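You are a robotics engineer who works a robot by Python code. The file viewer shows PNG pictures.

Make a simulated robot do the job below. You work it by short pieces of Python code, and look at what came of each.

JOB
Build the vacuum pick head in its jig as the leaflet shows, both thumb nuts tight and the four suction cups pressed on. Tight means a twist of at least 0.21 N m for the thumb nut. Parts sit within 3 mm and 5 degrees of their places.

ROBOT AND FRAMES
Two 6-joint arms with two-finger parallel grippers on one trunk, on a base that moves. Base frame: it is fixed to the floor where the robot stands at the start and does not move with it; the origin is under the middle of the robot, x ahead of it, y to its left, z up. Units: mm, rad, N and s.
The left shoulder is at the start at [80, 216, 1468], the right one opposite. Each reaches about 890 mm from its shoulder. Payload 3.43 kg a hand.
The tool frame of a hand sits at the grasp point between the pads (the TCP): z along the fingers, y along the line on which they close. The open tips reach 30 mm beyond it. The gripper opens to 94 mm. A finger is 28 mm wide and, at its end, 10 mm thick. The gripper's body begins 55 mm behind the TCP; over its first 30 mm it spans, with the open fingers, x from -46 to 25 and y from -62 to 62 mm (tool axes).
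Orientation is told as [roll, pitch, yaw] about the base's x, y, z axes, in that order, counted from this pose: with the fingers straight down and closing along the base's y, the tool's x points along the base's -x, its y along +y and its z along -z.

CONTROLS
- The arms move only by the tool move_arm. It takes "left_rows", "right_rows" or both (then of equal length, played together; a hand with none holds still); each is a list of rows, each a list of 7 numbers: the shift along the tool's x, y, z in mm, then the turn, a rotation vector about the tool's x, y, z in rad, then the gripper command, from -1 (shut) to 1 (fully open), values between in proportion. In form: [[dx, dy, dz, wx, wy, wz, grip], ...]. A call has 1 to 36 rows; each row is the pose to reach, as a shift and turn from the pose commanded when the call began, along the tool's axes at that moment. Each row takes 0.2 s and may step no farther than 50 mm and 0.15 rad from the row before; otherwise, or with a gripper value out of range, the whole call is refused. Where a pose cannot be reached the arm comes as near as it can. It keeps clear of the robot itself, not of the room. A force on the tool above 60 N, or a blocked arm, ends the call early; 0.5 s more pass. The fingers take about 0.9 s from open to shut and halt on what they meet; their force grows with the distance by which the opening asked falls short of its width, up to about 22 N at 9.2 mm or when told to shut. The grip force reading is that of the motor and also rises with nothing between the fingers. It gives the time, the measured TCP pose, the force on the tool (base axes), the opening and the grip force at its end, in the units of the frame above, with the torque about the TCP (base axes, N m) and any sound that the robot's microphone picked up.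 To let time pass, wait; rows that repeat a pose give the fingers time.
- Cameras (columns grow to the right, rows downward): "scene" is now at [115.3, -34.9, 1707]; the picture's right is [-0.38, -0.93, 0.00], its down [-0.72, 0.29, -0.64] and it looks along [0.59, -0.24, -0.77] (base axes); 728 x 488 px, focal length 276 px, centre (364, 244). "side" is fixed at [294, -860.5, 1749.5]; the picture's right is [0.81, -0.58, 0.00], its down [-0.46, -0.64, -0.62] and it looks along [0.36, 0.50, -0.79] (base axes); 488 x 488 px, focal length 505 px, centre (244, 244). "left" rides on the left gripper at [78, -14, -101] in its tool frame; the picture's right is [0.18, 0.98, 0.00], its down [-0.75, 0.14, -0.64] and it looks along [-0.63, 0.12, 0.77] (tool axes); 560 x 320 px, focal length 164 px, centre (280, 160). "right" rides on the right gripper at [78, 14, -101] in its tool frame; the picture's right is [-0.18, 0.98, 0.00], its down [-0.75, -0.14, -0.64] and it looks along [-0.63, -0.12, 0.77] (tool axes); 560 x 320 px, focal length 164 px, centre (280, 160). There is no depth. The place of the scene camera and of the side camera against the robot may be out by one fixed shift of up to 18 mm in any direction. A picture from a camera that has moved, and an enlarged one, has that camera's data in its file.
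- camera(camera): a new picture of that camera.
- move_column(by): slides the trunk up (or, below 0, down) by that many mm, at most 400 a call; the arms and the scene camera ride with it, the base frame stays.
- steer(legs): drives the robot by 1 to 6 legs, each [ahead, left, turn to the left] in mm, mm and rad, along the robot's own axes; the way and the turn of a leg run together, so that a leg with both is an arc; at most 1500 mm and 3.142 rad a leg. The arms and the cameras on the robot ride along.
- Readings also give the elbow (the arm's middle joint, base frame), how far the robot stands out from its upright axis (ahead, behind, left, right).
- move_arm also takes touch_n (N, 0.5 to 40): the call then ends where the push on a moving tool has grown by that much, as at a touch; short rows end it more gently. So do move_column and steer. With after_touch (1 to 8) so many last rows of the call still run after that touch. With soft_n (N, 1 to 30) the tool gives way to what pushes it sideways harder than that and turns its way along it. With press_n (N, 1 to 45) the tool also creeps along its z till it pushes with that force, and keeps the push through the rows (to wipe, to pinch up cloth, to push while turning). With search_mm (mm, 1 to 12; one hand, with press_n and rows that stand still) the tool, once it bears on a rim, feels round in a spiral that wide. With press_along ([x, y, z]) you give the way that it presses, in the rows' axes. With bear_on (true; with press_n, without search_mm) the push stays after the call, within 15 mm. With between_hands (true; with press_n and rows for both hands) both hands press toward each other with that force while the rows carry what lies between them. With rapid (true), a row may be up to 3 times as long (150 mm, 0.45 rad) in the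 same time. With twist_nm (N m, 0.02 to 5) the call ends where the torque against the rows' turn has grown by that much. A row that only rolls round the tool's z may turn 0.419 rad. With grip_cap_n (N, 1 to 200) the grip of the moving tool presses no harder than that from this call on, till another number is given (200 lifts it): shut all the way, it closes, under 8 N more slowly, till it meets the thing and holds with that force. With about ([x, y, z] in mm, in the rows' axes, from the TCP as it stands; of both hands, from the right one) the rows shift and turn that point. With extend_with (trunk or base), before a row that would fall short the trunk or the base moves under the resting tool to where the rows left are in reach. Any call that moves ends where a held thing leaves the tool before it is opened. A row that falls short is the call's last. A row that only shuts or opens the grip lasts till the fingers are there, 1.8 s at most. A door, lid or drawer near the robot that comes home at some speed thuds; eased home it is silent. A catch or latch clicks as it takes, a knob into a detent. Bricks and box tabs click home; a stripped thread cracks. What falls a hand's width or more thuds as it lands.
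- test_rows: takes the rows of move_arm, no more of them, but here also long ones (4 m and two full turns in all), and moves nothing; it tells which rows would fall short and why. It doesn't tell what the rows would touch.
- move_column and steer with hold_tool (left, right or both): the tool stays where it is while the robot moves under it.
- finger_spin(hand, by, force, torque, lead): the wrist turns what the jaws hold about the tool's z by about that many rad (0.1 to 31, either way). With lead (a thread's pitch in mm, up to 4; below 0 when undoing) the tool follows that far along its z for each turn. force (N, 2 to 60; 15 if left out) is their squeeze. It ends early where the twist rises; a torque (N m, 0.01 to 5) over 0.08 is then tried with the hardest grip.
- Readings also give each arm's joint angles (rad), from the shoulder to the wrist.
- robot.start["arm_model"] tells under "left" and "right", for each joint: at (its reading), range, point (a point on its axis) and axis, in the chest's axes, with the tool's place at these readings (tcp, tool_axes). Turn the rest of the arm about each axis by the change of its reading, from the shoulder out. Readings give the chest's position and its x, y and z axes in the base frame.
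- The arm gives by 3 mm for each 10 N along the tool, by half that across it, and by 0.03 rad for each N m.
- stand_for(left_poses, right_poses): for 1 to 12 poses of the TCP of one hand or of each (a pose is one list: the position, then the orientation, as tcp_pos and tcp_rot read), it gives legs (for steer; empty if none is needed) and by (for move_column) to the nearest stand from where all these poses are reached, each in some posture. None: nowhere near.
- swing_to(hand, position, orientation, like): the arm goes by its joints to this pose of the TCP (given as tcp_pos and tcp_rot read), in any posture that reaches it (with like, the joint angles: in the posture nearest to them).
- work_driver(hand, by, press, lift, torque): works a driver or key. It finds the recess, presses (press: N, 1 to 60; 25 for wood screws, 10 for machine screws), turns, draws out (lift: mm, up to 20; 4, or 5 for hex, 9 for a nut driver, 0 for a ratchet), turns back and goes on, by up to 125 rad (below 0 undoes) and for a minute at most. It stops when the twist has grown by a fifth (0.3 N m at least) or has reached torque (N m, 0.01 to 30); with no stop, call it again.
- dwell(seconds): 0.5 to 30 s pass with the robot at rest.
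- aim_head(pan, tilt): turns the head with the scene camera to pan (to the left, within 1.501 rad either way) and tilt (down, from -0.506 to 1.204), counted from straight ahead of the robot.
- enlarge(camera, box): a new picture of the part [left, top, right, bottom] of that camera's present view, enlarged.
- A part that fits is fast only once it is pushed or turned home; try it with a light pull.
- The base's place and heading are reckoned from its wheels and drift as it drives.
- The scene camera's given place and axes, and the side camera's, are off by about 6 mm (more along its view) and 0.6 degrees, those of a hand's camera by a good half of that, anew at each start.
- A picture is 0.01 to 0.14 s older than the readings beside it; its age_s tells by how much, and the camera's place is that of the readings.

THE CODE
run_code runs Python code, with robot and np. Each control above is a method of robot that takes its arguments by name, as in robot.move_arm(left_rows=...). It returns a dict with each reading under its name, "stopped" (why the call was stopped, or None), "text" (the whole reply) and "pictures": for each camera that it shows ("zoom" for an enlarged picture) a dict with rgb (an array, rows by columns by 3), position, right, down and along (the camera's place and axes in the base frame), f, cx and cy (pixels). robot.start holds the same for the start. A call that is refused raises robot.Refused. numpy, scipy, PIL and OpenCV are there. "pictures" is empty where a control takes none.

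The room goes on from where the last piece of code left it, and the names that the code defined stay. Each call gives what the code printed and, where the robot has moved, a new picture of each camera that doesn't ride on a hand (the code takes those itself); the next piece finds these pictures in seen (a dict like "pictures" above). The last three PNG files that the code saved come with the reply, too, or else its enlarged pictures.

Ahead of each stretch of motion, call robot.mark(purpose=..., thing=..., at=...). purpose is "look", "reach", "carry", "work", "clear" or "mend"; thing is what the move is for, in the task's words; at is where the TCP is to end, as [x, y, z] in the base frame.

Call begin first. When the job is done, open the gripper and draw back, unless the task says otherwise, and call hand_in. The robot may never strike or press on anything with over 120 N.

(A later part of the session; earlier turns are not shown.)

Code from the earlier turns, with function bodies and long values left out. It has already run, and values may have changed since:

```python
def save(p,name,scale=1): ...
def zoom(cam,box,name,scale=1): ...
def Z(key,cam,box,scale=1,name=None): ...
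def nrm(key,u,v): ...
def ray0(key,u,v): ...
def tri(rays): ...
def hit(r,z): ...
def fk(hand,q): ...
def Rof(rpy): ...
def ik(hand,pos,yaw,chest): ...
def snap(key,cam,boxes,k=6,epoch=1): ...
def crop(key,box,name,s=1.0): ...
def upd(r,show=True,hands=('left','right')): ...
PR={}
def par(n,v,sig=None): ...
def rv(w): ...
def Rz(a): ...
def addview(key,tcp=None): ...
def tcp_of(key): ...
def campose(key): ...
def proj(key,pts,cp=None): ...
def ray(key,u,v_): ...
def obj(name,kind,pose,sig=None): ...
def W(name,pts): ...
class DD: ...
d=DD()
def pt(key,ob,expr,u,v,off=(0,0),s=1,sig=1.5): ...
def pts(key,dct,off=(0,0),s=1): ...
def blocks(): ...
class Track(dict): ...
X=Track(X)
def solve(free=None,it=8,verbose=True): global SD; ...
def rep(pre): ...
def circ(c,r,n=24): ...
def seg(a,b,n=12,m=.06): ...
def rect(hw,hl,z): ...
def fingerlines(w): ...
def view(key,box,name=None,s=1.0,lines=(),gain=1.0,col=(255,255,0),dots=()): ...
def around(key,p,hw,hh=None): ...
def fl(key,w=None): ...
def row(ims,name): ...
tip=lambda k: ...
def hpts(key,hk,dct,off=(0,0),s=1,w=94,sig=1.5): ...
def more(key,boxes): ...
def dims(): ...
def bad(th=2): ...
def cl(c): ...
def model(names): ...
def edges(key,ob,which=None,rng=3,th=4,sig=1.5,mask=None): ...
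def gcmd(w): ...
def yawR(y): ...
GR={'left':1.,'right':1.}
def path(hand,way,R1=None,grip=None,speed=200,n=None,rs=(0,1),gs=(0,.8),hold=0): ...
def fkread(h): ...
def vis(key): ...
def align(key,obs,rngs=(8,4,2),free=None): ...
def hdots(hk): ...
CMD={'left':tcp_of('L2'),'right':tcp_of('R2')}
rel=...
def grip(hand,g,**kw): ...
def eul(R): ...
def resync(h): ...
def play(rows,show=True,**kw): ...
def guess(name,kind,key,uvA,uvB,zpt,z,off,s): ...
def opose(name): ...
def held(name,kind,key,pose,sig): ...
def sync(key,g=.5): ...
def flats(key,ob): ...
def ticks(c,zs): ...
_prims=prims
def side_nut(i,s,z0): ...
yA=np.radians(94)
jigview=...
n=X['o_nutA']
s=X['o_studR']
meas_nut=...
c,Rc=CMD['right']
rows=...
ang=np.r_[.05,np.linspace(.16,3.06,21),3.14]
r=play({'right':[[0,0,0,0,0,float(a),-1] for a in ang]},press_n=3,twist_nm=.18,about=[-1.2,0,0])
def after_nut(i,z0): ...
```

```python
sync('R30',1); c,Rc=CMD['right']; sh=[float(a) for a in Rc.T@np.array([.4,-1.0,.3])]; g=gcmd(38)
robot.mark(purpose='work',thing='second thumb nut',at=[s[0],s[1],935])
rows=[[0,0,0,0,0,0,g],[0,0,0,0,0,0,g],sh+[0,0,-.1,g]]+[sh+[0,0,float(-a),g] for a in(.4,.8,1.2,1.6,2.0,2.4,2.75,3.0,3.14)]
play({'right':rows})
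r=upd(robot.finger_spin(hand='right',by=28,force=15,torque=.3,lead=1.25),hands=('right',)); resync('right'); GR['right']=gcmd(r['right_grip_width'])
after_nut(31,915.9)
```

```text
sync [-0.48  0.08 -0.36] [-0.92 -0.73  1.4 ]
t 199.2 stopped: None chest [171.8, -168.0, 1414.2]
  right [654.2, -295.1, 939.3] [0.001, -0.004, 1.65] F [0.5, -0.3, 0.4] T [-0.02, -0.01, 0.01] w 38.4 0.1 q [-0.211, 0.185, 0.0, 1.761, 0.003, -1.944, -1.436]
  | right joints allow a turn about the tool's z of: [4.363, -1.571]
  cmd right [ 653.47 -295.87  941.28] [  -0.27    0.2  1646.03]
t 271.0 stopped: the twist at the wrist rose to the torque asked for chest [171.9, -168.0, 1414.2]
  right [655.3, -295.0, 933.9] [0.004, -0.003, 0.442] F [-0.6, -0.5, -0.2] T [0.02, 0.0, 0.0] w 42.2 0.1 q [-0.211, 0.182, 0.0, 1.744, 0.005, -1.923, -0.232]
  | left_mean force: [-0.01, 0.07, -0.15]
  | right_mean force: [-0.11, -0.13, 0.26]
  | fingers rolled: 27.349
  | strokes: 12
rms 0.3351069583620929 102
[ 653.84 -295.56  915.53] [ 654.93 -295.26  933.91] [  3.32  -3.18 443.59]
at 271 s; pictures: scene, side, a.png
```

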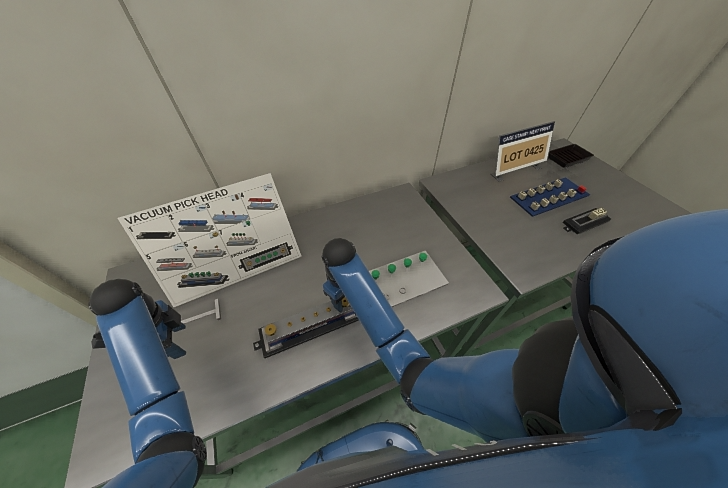

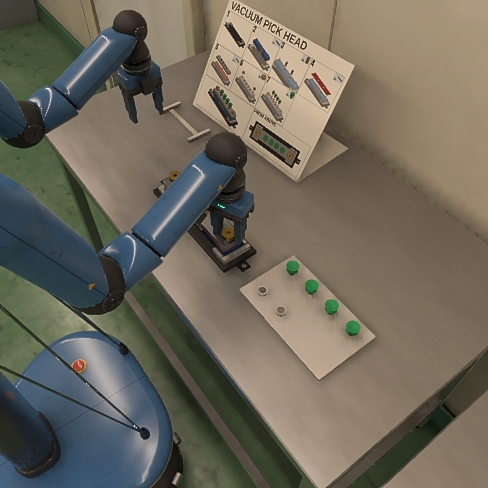

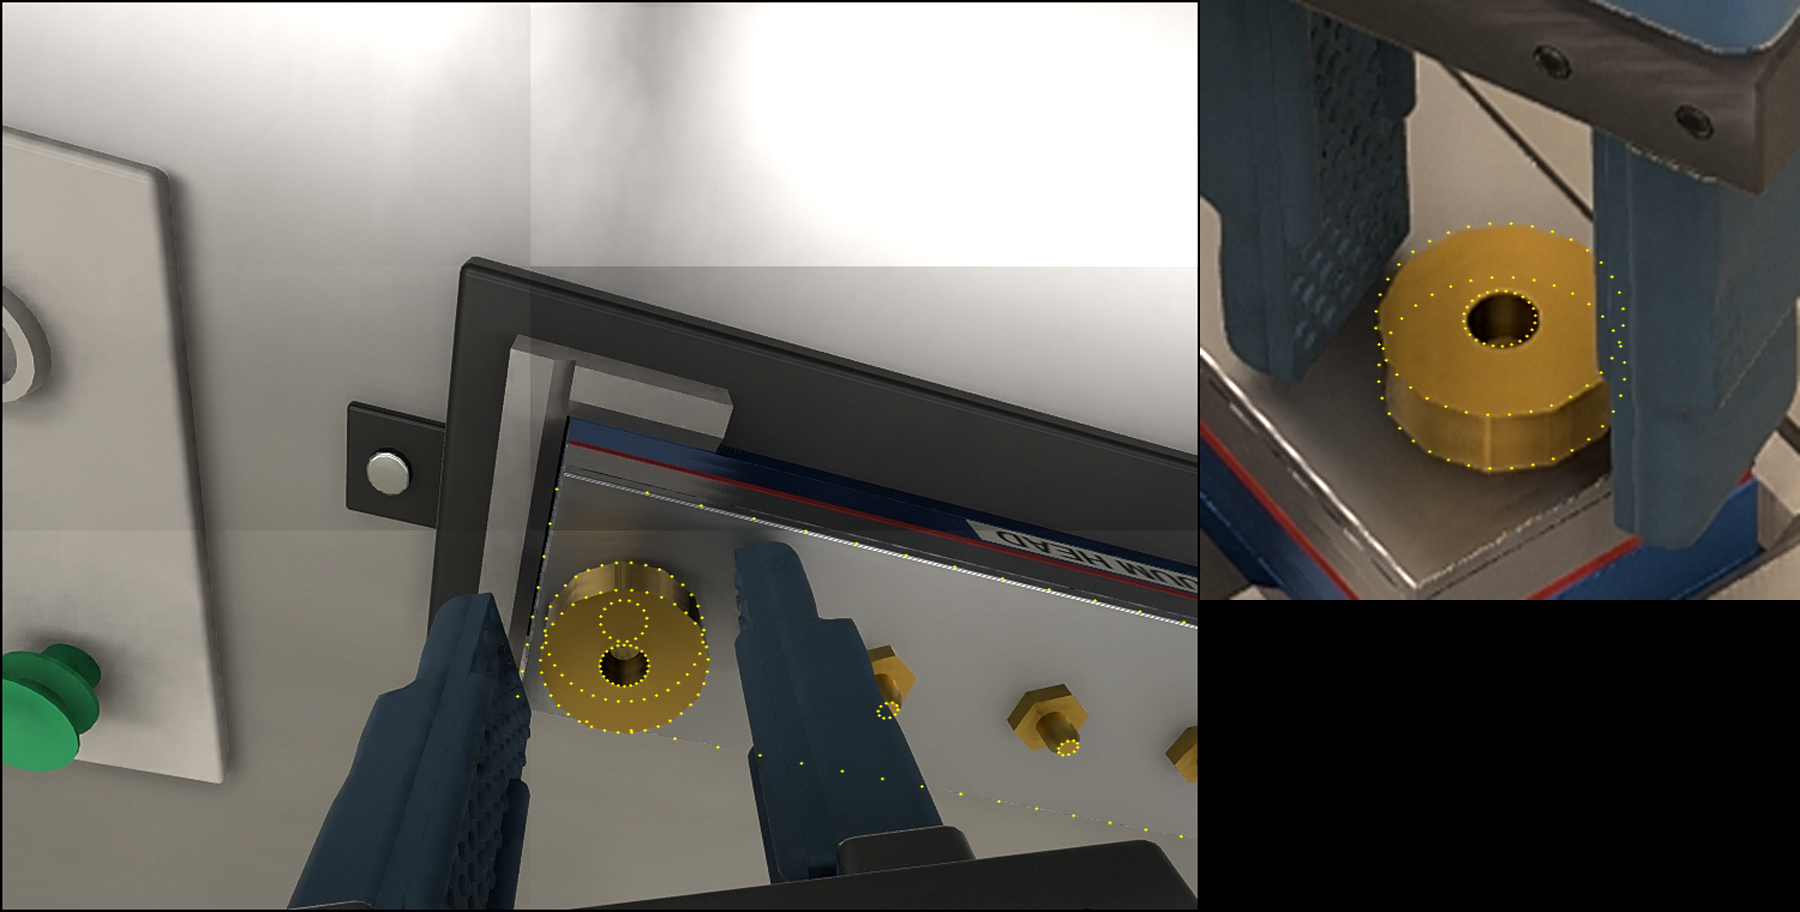

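```python
sync('R31',1); c=CMD['right'][0]; u=X['o_cup1']; yC=np.pi/2+.018
robot.mark(purpose='reach',thing='first suction cup',at=[u[0],u[1],u[2]+10])
rows=path('right',[[c[0],c[1],968],[690,-360,960],[u[0],u[1],950],[u[0],u[1],u[2]+37]],yawR(yC),gcmd(42),n=17,rs=(.25,1))
t=robot.test_rows(right_rows=rows)['text'];print(t)
p0,Rc=CMD['right']
for q in rows[:6]: print(p0+Rc@np.array(q[:3]),round(q[5],2))
if 'short' not in t:
    play({'right':rows})
    snap('R32','right',[[180,0,400,190]],k=4); addview('R32'); align('R32',['cup1','cup2'],(10,5,3,2))
    print(tcp_of('R32')[0],eul(tcp_of('R32')[1]),rel('R32','cup1')[0])
    snap('S32','side',[[148,150,262,278]]); snap('C32','scene',[[250,280,370,361]]); addview('C32'); jigview('C32')
    obj('plate3','plate',X['o_plate2'],[1,1,1,3,3,3]); obj('nutL','nut',[650,-80.1,915.9],[1,1,1]); obj('nutR','nut',[653.9,-295.7,915.6],[.3,.3,1])
    for rng in(3,2):
        for o in('plate3','nutL','nutR'):
            mk=(lambda P3,uv:-275<P3[1]<-105) if o=='plate3' else (lambda P3,uv:True)
            edges('C32',o,rng=rng,mask=mk); edges('S32',o,rng=rng,mask=lambda P3,uv:mk(P3,uv) and P3[1]>-200)
        solve(['o_plate3','o_nutL','o_nutR'])
    print(X['o_plate2'],X['o_plate3'],X['o_nutL'],X['o_nutR'])
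    view('R32',[720,0,1600,760],'a.png',1.1,dots=model(['cup1','cup2']),gain=1.3)
    row([view(k,[900,990,1300,1350],s=2.2,dots=model(['plate2','nutL']),gain=1.3) for k in('S27','S32')],'b.png')
    view('C32',[1500,1680,2220,2166],'c.png',2,dots=model(['plate3','nutL','nutR']),gain=1.3)
```

```text
sync [-0.46  0.24 -0.71] [-0.6   0.25  0.09]
every row is in reach
[ 654.94 -295.29  935.79] -0.0
[ 655.15 -295.67  941.11] -0.0
[ 656.13 -297.49  949.17] -0.0
[ 659.05 -302.88  958.02] -0.0
[ 664.56 -313.05  963.52] -0.01
[ 671.47 -325.79  964.2 ] -0.06
t 274.8 stopped: None chest [171.6, -168.0, 1414.3]
  right [726.6, -429.5, 921.1] [-0.004, -0.004, 1.594] F [0.0, 0.2, -0.1] T [0.02, -0.01, 0.04] w 42.2 0.1 q [0.096, 0.351, 0.0, 1.463, 0.002, -1.81, -1.691]
  | right joints allow a turn about the tool's z of: [4.538, -1.222]
  cmd right [ 726.53 -427.06  920.6 ] [   0.     0.  1588.8]
rms 0.22410290614093514 89
R32 {'cup1': 53, 'cup2': 36} [array([ 0.06,  0.76, -0.54, -0.06,  0.  ,  0.31])]
[ 726.64 -428.91  920.92] [  -4.16   -3.29 1593.77] [-1.72  0.22 37.33]
rms 0.27337537428514036 333
rms 0.2480159575240283 333
[ 651.39 -187.92  900.86   17.51   -0.65    0.  ] [ 651.74 -188.05  900.61   15.97   -0.11    0.76] [650.66 -80.25 915.63] [ 653.86 -296.12  915.9 ]
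a.png R32 off [720, 0] s 1.1
c.png C32 off [1500, 1680] s 2
at 275 s; pictures: scene, side, a.png, b.png, c.png
```

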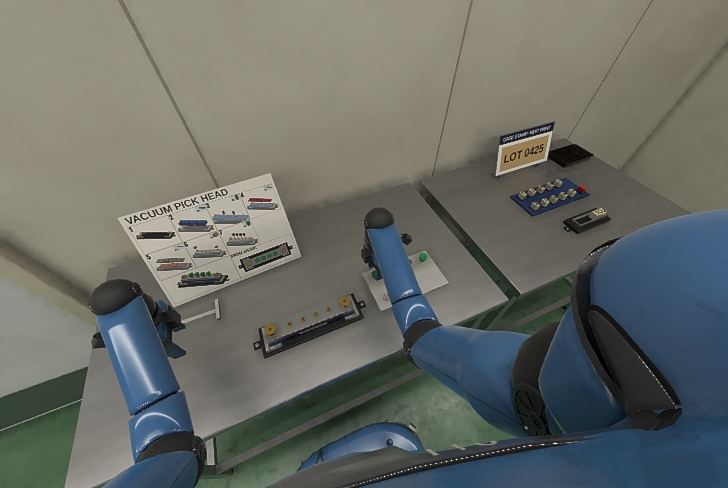

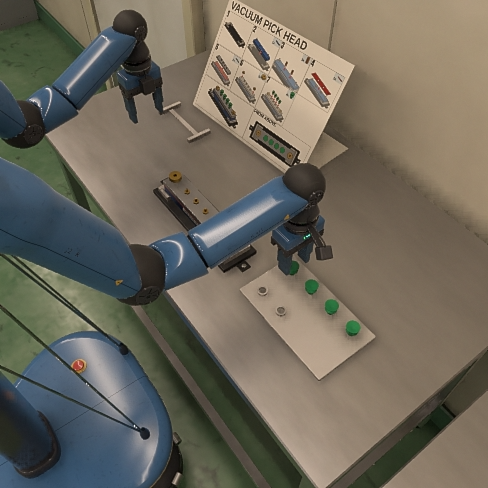

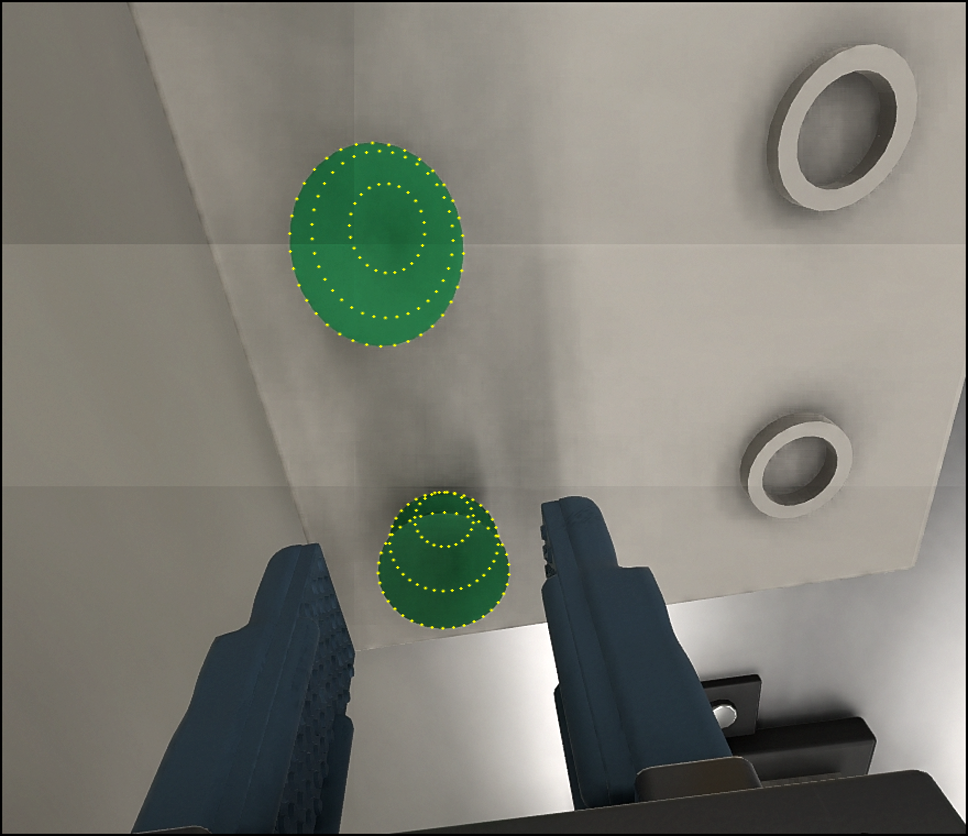

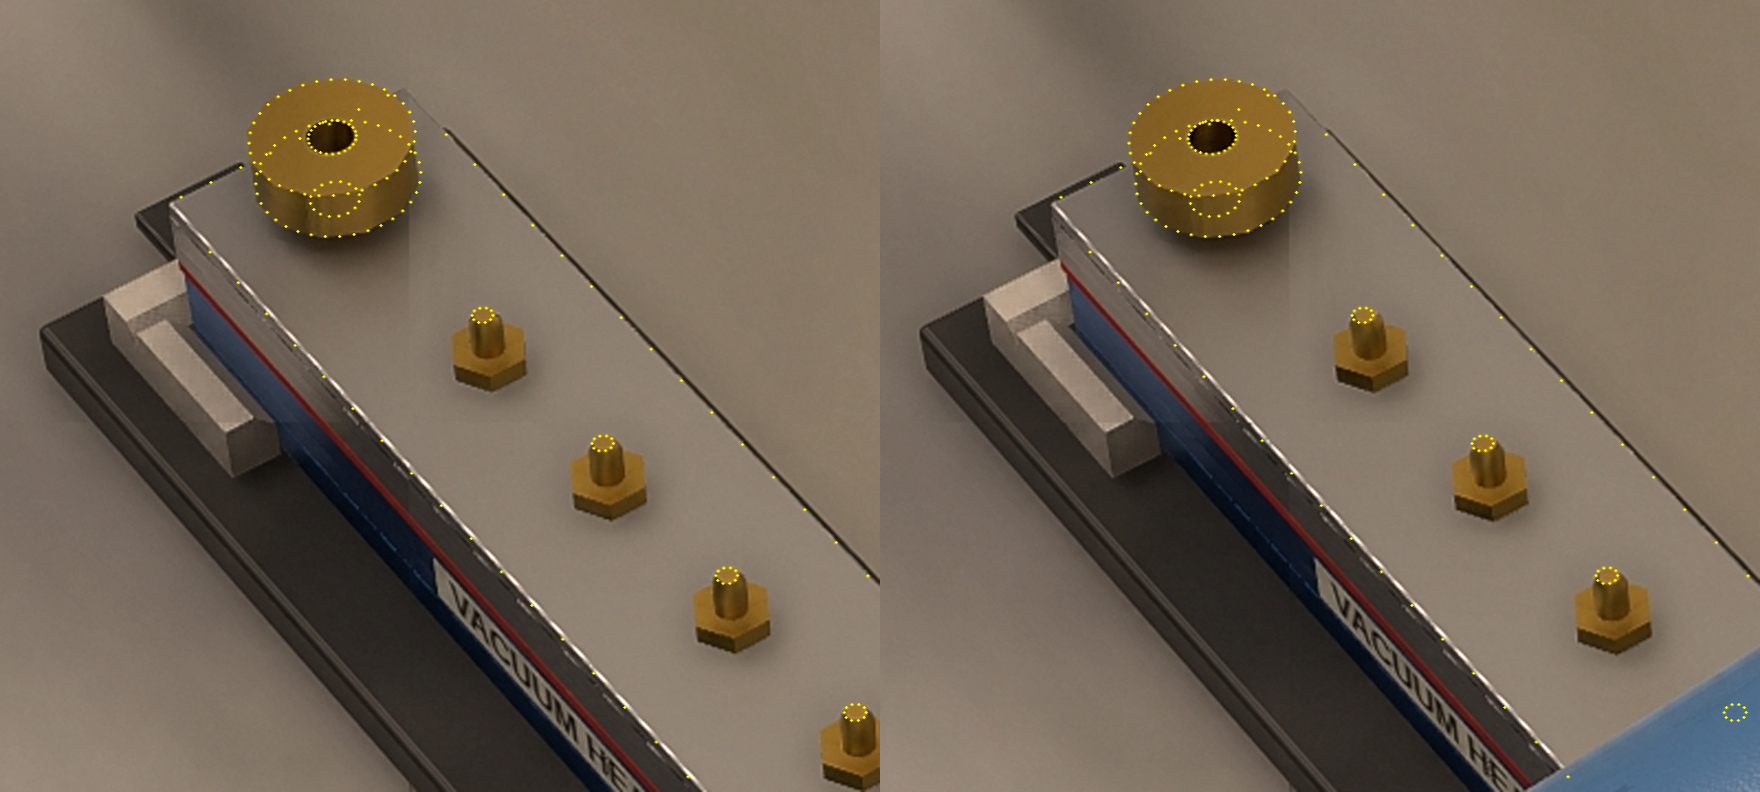

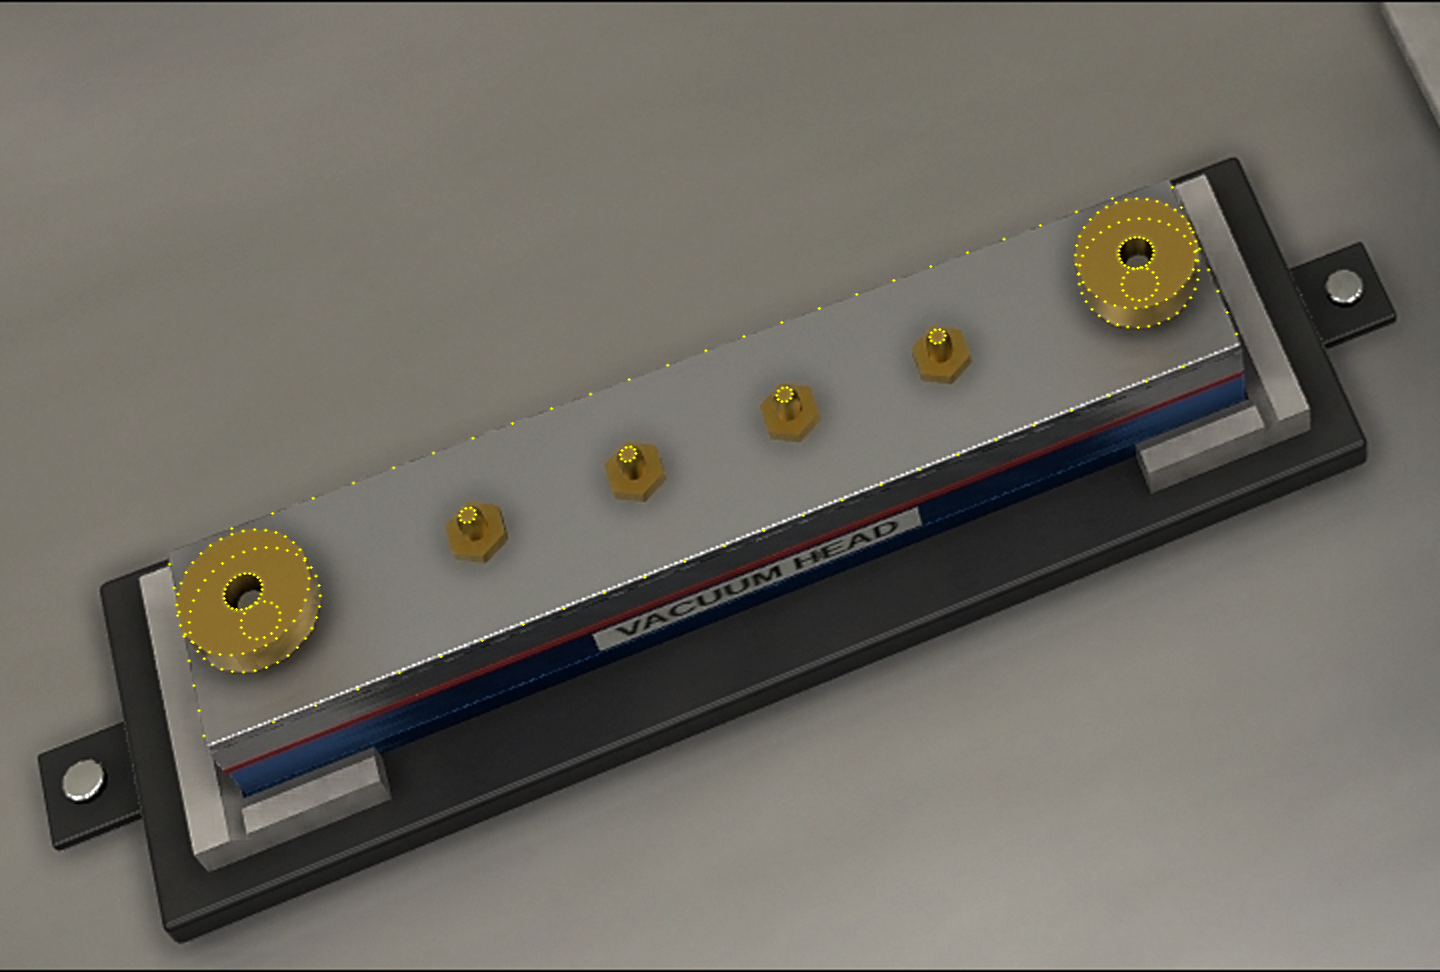

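```python
BARB=[W('plate3',[0,y,d.barbh]) for y in(d.b2,d.b1,-d.b1,-d.b2)]; print(BARB)
def meas_cup(i,prev,j,rngs=(10,6,3,2)):
    k='R%d'%i; hn='hc%d'%i; s=BARB[j]; ks='S%d'%i
    snap(k,'right',[[190,0,370,190]],k=6); addview(k,CMD['right']); PR['v_'+k]=(np.zeros(6),np.array([1,1,1,2,2,2.]))
    u=proj('S0',s)/6; snap(ks,'side',[[u[0]-40,u[1]-50,u[0]+41,u[1]+31]])
    held(hn,'cup',k,prev,[.5,2,3,1,40,15]); align(k,[hn],rngs,free=['o_'+hn]); m=vis(k)
    for rng in(14,8,4,2):
        edges(k,'plate3',which=[6,7,8,9]+([0,2] if rng<5 else []),rng=rng,th=2,mask=lambda P3,uv:m(P3,uv) and P3[1]<s[1]-20)
        if j>=2: edges(k,'nutR',which=[0,1],rng=rng)
        if rng<5: edges(ks,hn,rng=rng,mask=lambda P3,uv:uv[0]>proj(ks,W(hn,[0,0,0]))[0]+2)
        solve(['v_'+k,'o_'+hn],verbose=rng==2)
    E=W(hn,[[0,0,0],[0,0,-26]])-s
    print(X['v_'+k],X['o_'+hn],tcp_of(k)[0],eul(tcp_of(k)[1]),E)
    row([view(k,[1140,0,2220,1140],s=.9,dots=model(['plate3','nutR',hn]),gain=1.4),view(ks,around('S0',s+[0,0,10],100,120),s=4,dots=model([hn]),gain=1.8)],'a.png')
    return E
def take_cup(key,name,j,word):
    sync(key); u=X['o_'+name]; s=BARB[j]
    robot.mark(purpose='reach',thing=word+' suction cup',at=[u[0],u[1],u[2]+10])
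    play({'right':path('right',[[u[0],u[1],u[2]+28],[u[0],u[1],u[2]+10]],yawR(yC),n=5)})
    r=grip('right',-1)
    if not 20<r['right_grip_width']<30: return False
    robot.mark(purpose='carry',thing=word+' suction cup onto its barb',at=[s[0],s[1],s[2]+28])
    rows=path('right',[[u[0],u[1],952],[715,(u[1]+s[1])/2,962],[690,s[1]-15,964],[s[0]+1,s[1],964],[s[0]+1,s[1],s[2]+36+4]],speed=160,hold=1)
    t=robot.test_rows(right_rows=rows)['text'];print(t,len(rows))
    if 'short' in t: return False
    return not play({'right':rows})['stopped']
if take_cup('R32','cup1',0,'first'): E=meas_cup(33,[0,0,-10,0,0,0],0)
```

```text
[array([ 650.83, -131.05,  912.75]), array([ 651.44, -169.07,  912.76]), array([ 652.05, -207.03,  912.76]), array([ 652.65, -245.05,  912.76])]
sync [ 0.1  -1.85  0.33] [-4.16 -3.29  4.97]
t 276.3 stopped: None chest [171.7, -168.0, 1414.3]
  right [725.3, -425.7, 892.8] [-0.004, -0.001, 1.593] F [-0.2, -0.9, -0.2] T [0.01, -0.02, -0.01] w 42.2 0.1 q [0.093, 0.34, 0.0, 1.391, 0.002, -1.728, -1.684]
  | right joints allow a turn about the tool's z of: [4.538, -1.222]
  cmd right [ 726.53 -427.06  893.6 ] [   0.     0.  1588.8]
t 277.4 stopped: None chest [171.9, -168.1, 1414.3]
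  right [726.4, -425.7, 894.2] [-0.002, 0.004, 1.585] F [1.1, -1.1, 0.1] T [-0.04, -0.07, 0.01] w 26.0 22.1 q [0.087, 0.342, 0.0, 1.393, -0.005, -1.733, -1.674]
  | left_mean force: [-0.01, -0.19, -0.39]
  | right_mean force: [0.54, -0.32, 0.6]
  | right joints allow a turn about the tool's z of: [4.538, -1.222]
  cmd right [ 726.53 -427.06  893.6 ] [   0.     0.  1588.8]
every row is in reach 18
t 281.2 stopped: None chest [172.0, -167.8, 1414.3]
  right [651.4, -129.4, 953.1] [0.008, -0.001, 1.591] F [0.2, 0.4, 0.0] T [0.0, -0.01, -0.01] w 26.0 22.6 q [-0.562, 0.363, 0.0, 1.546, 0.003, -1.915, -1.03]
  | right joints allow a turn about the tool's z of: [4.014, -1.92]
  cmd right [ 651.83 -131.05  952.75] [   0.     0.  1588.8]
rms 0.3220075547896203 30
R33 {'hc33': 30} [array([  0.16,   1.49, -10.22,  -0.  , -16.67,  -6.8 ])]
rms 0.33201972327430573 92
[ 0.38  0.17  0.07 -0.34  1.04  1.57] [  0.16   1.46 -10.28  -0.   -16.85  -7.34] [ 651.95 -130.03  953.07] [   5.77    0.17 1591.87] [[ 0.93 -0.44 30.05]
 [ 0.58 -0.01  4.05]]
at 281 s; pictures: scene, side, a.png
```

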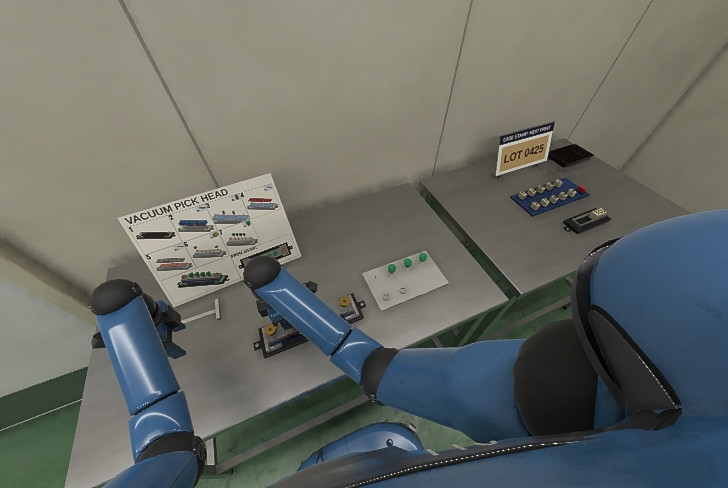

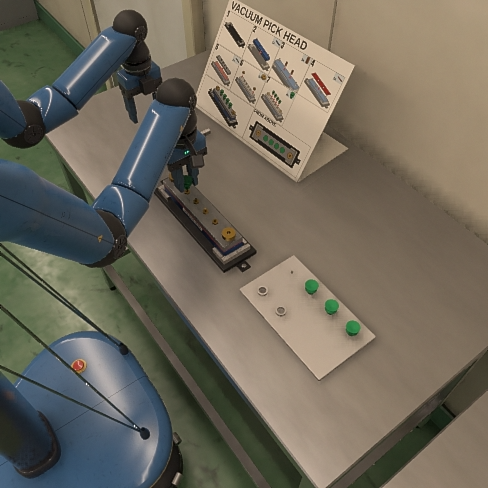

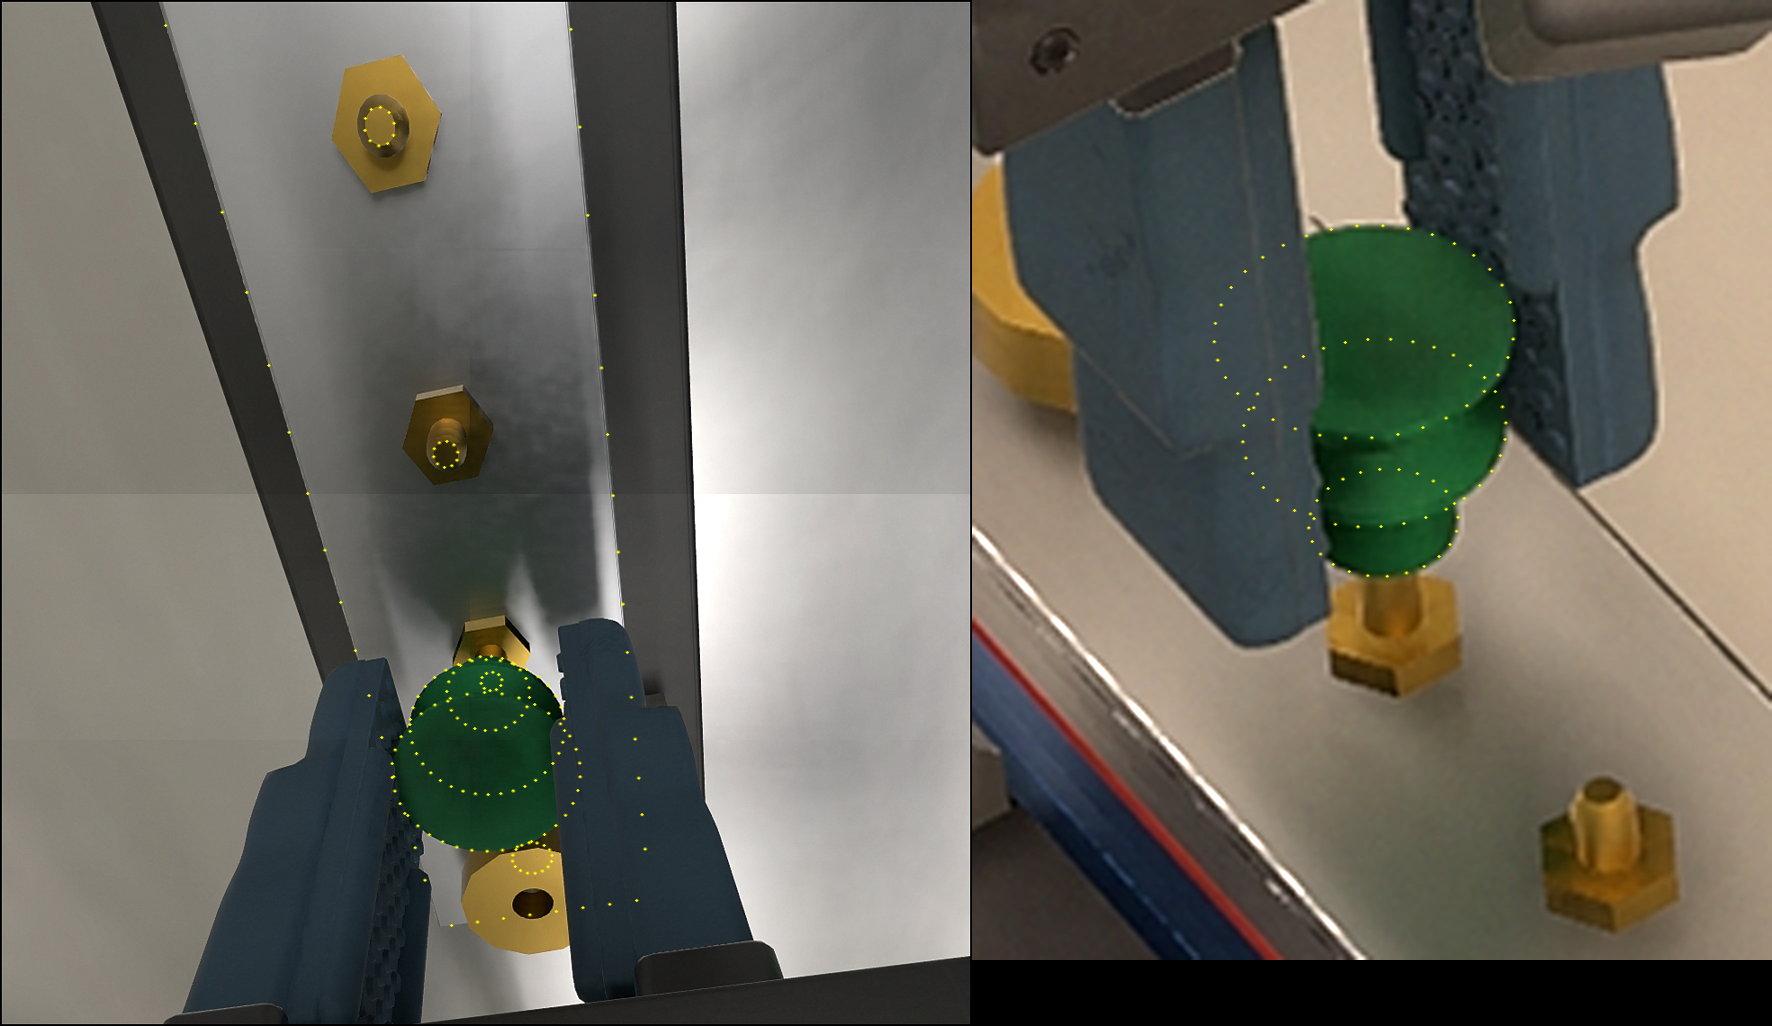

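```python
sync('R33',0); c,Rc=CMD['right']; s=BARB[0]
rows=[[float(a) for a in np.r_[Rc.T@np.array([-.65*f_,.1*f_,-z]),0,0,0,-1]] for z,f_ in zip([1,2.5,4,5.5,7,8.2,9.4,10.6,11.8,13],[.7]+[1]*10)]
r=play({'right':rows},touch_n=5)
E=meas_cup(34,X['o_hc33'],0)
```

```text
sync [0.12 1.02 0.32] [5.77 0.17 3.07]
t 284.0 stopped: stopped in row 10 (right hand): the force on the tool changed by as much as was asked; the commanded pose now lies on the row's line, as far along as the tool got chest [171.4, -168.0, 1414.2]
  right [650.8, -130.6, 940.7] [0.0, 0.002, 1.593] F [-0.8, -1.1, -0.2] T [-0.04, -0.14, 0.06] w 26.0 22.0 q [-0.564, 0.353, 0.0, 1.525, 0.0, -1.878, -1.028]
  | right joints allow a turn about the tool's z of: [4.014, -1.92]
  | heard: snap
  | stopped in row 10 (right hand): the force on the tool changed by as much as was asked; the commanded pose now lies on the row's line, as far along as the tool got
  cmd right [ 651.32 -130.33  941.81] [  -0.1     1.04 1592.63]
rms 0.3745736519374245 30
R34 {'hc34': 30} [array([  0.16,   1.62,  -9.98,  -0.  , -16.23, -10.89])]
rms 0.32556034215952395 91
[ 0.19  0.4   0.03 -0.38  1.07  0.35] [  0.15   1.58 -10.07  -0.   -16.04 -10.84] [ 651.07 -130.13  941.36] [   1.44    1.45 1592.54] [[ 0.11 -0.67 18.55]
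 [-0.22 -0.29 -7.45]]
at 284 s; pictures: scene, side, a.png
```

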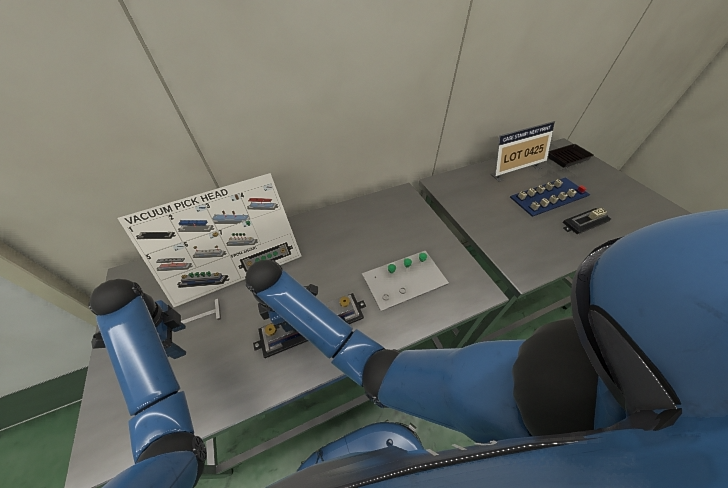

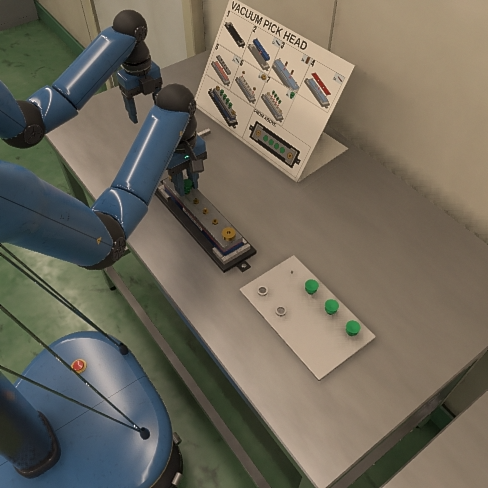

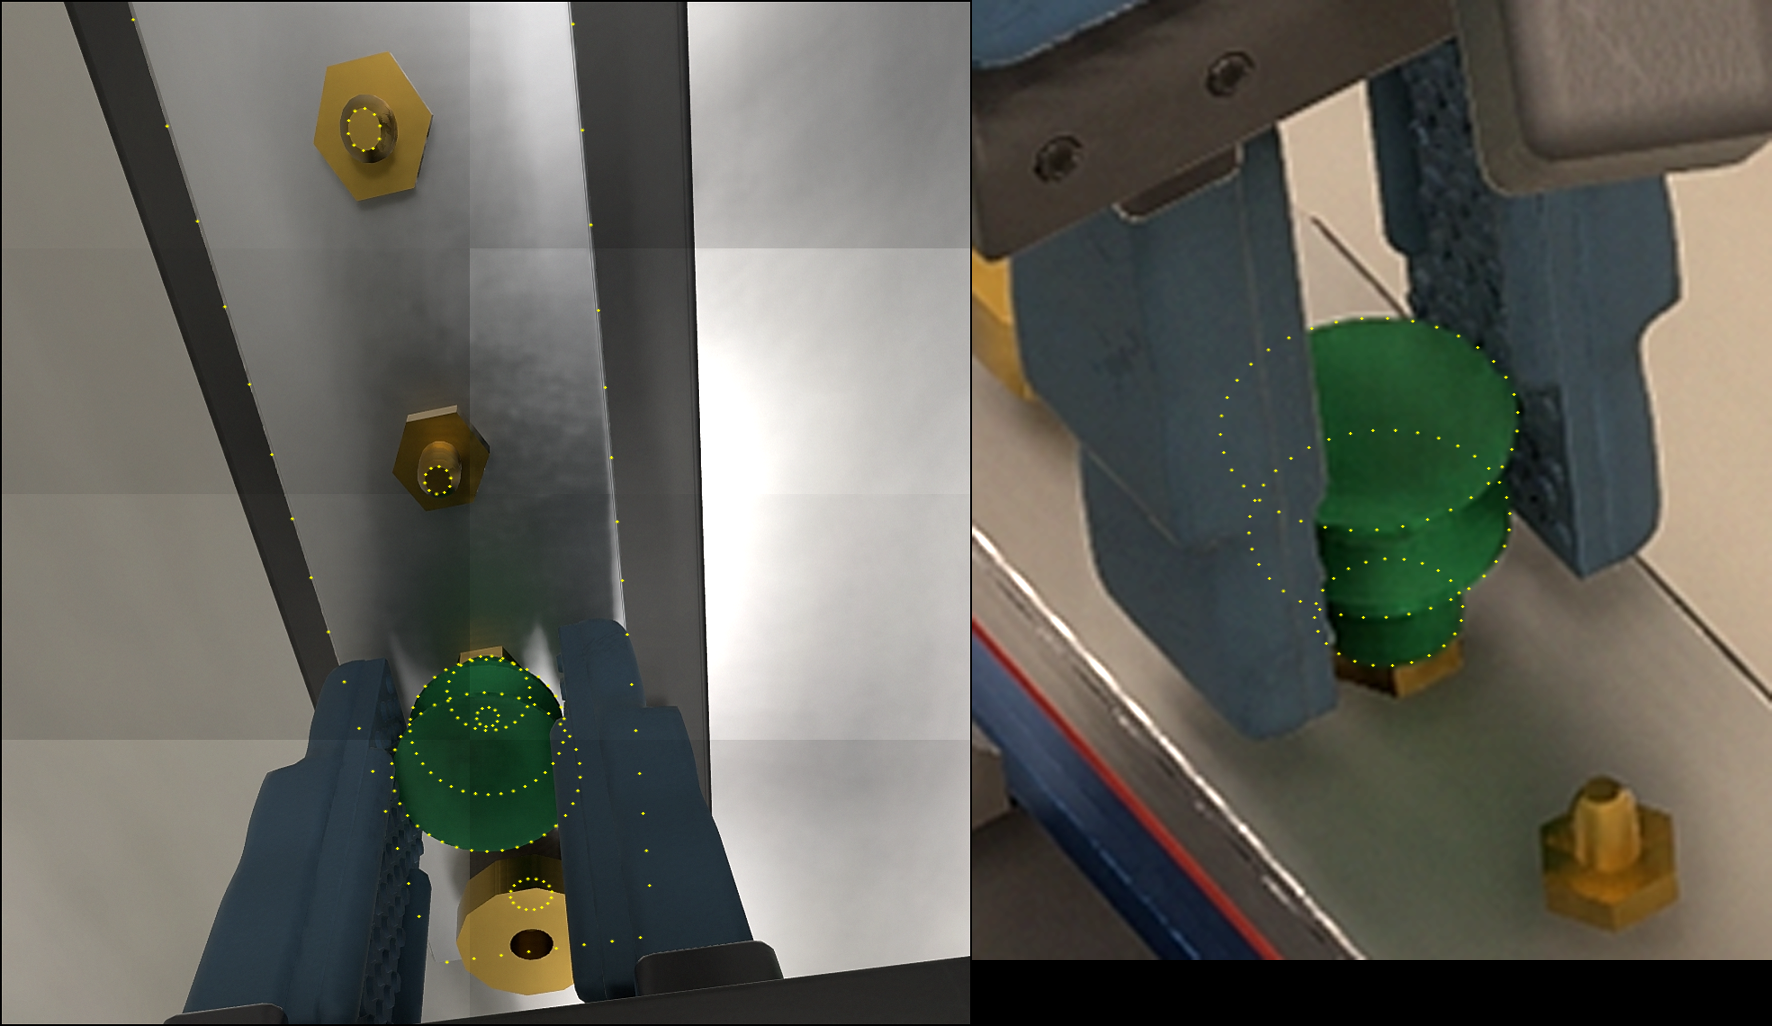

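```python
def press_pull(word,j):
    s=BARB[j]; robot.mark(purpose='work',thing=word+' suction cup',at=[s[0],s[1],s[2]+28])
    r1=play({'right':[[0,0,z,0,0,0,-1] for z in(1.5,3,4,4,4)]})
    F=r1['right_mean force'][2]; back=.3*F+1.1
    r2=play({'right':[[0,0,float(-z),0,0,0,-1] for z in(back/2,back-.5,back,back,back)]})
    return F,r2['right_mean force'][2]
sync('R34',1); print(press_pull('first',0))
E=meas_cup(35,X['o_hc34'],0)
```

```text
sync [-0.25  0.21 -0.45] [ 1.54  0.4  -0.09]
t 285.1 stopped: None chest [170.4, -167.6, 1413.3]
  right [650.6, -130.6, 940.6] [0.0, 0.002, 1.592] F [0.0, -1.7, 6.1] T [-0.06, -0.12, 0.0] w 26.0 22.0 q [-0.565, 0.353, 0.0, 1.524, -0.002, -1.876, -1.028]
  | left_mean force: [-0.15, 0.02, 0.17]
  | right_mean force: [0.08, -2.42, 7.01]
  | right joints allow a turn about the tool's z of: [4.014, -1.92]
  cmd right [ 651.07 -130.13  937.36] [   1.44    1.45 1592.54]
t 286.2 stopped: None chest [172.0, -167.5, 1412.5]
  right [650.6, -130.6, 940.7] [0.0, 0.002, 1.592] F [1.3, -1.5, 0.9] T [-0.01, -0.2, -0.02] w 26.0 21.9 q [-0.565, 0.351, 0.0, 1.527, -0.002, -1.878, -1.026]
  | left_mean force: [-0.14, 0.09, -0.2]
  | right_mean force: [1.16, -1.6, 0.64]
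  | right joints allow a turn about the tool's z of: [4.014, -1.92]
  cmd right [ 651.07 -130.13  940.57] [   1.44    1.45 1592.54]
(7.01, 0.64)
rms 0.3435544694041679 30
R35 {'hc35': 30} [array([  0.05,   1.57,  -9.98,  -0.  , -17.05,  -5.69])]
rms 0.3356795362804199 94
[ 0.23  0.3   0.6  -0.51  0.8   0.58] [  0.06   1.51 -10.07  -0.   -16.31  -4.94] [ 650.86 -130.1   941.28] [   1.34    1.74 1592.27] [[-0.01 -0.58 18.47]
 [-0.18 -0.2  -7.53]]
at 286 s; pictures: scene, side, a.png
```

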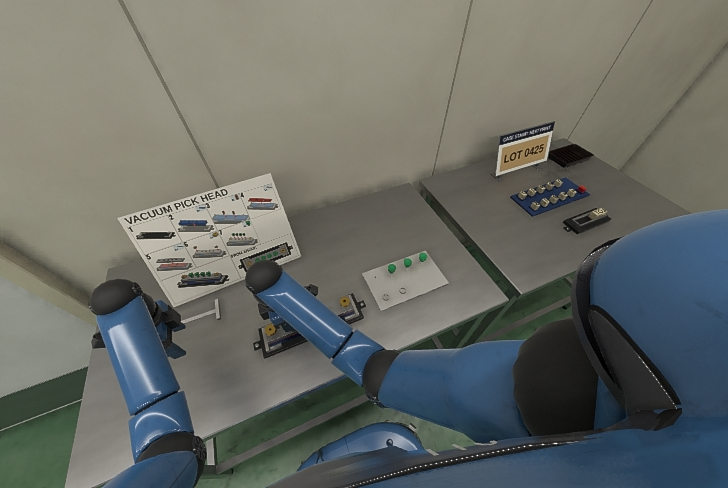

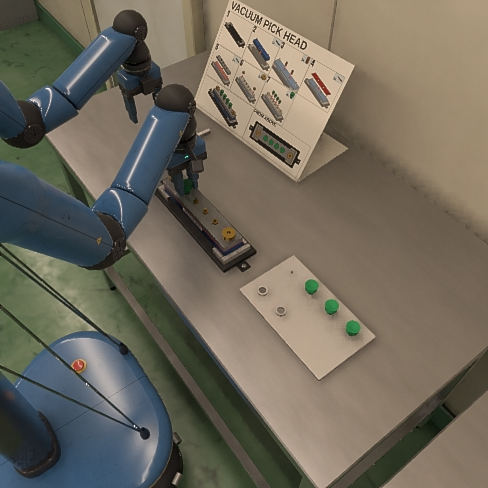

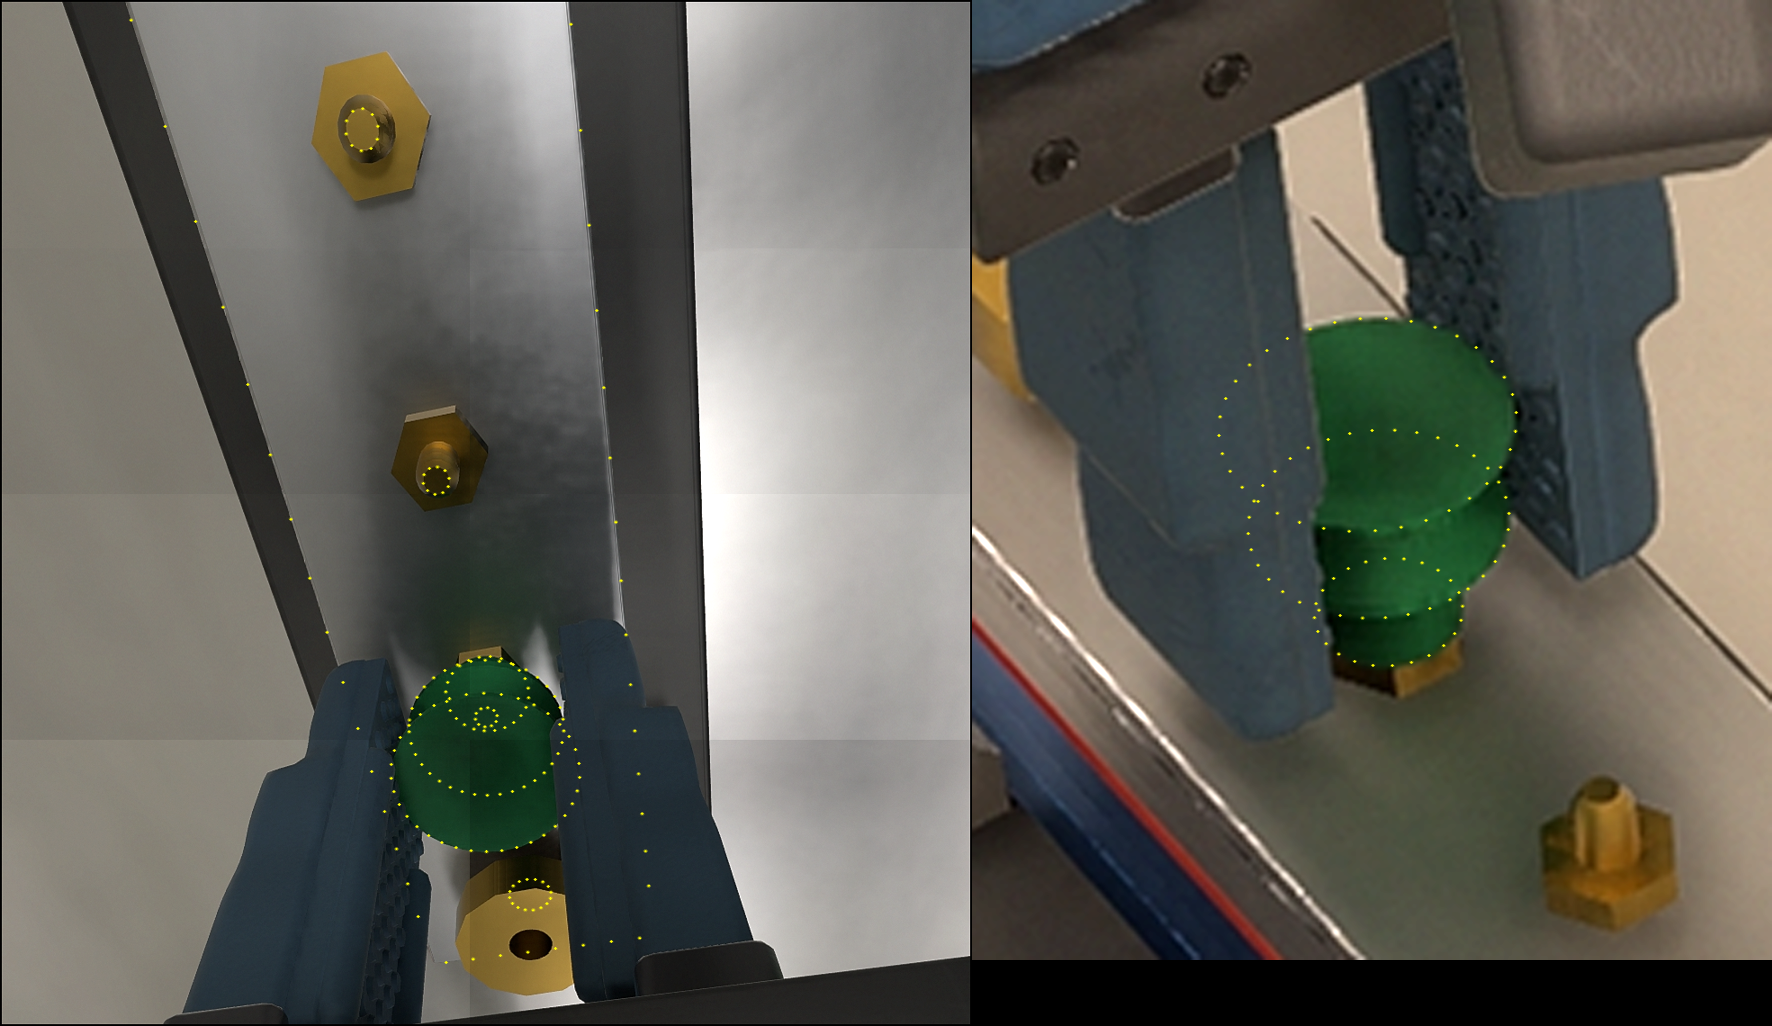

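```python
r=play({'right':[[0,0,-z,0,0,0,-1] for z in(1,1.9,1.9,1.9)]})
E=meas_cup(36,X['o_hc35'],0)
```

```text
t 287.1 stopped: None chest [172.3, -167.5, 1412.5]
  right [650.6, -130.6, 940.7] [0.0, 0.002, 1.592] F [1.8, -1.2, -1.1] T [-0.04, -0.19, 0.01] w 26.0 22.1 q [-0.565, 0.349, 0.0, 1.529, -0.002, -1.878, -1.026]
  | left_mean force: [-0.28, 0.17, 0.13]
  | right_mean force: [1.8, -1.49, -1.6]
  | right joints allow a turn about the tool's z of: [4.014, -1.92]
  cmd right [ 651.07 -130.12  942.47] [   1.44    1.45 1592.54]
rms 0.47098131914195934 24
R36 {'hc36': 24} [array([  0.33,   2.13,  -9.18,  -0.  , -11.7 , -16.09])]
rms 0.36992262596237613 87
[ 0.21  0.3  -0.39 -0.5   0.69  0.73] [  0.32   2.02  -9.39  -0.   -11.79 -15.11] [ 650.84 -130.1   941.28] [   1.32    1.71 1592.45] [[-0.29 -1.08 19.14]
 [-0.72 -0.83 -6.85]]
at 287 s; pictures: scene, side, a.png
```

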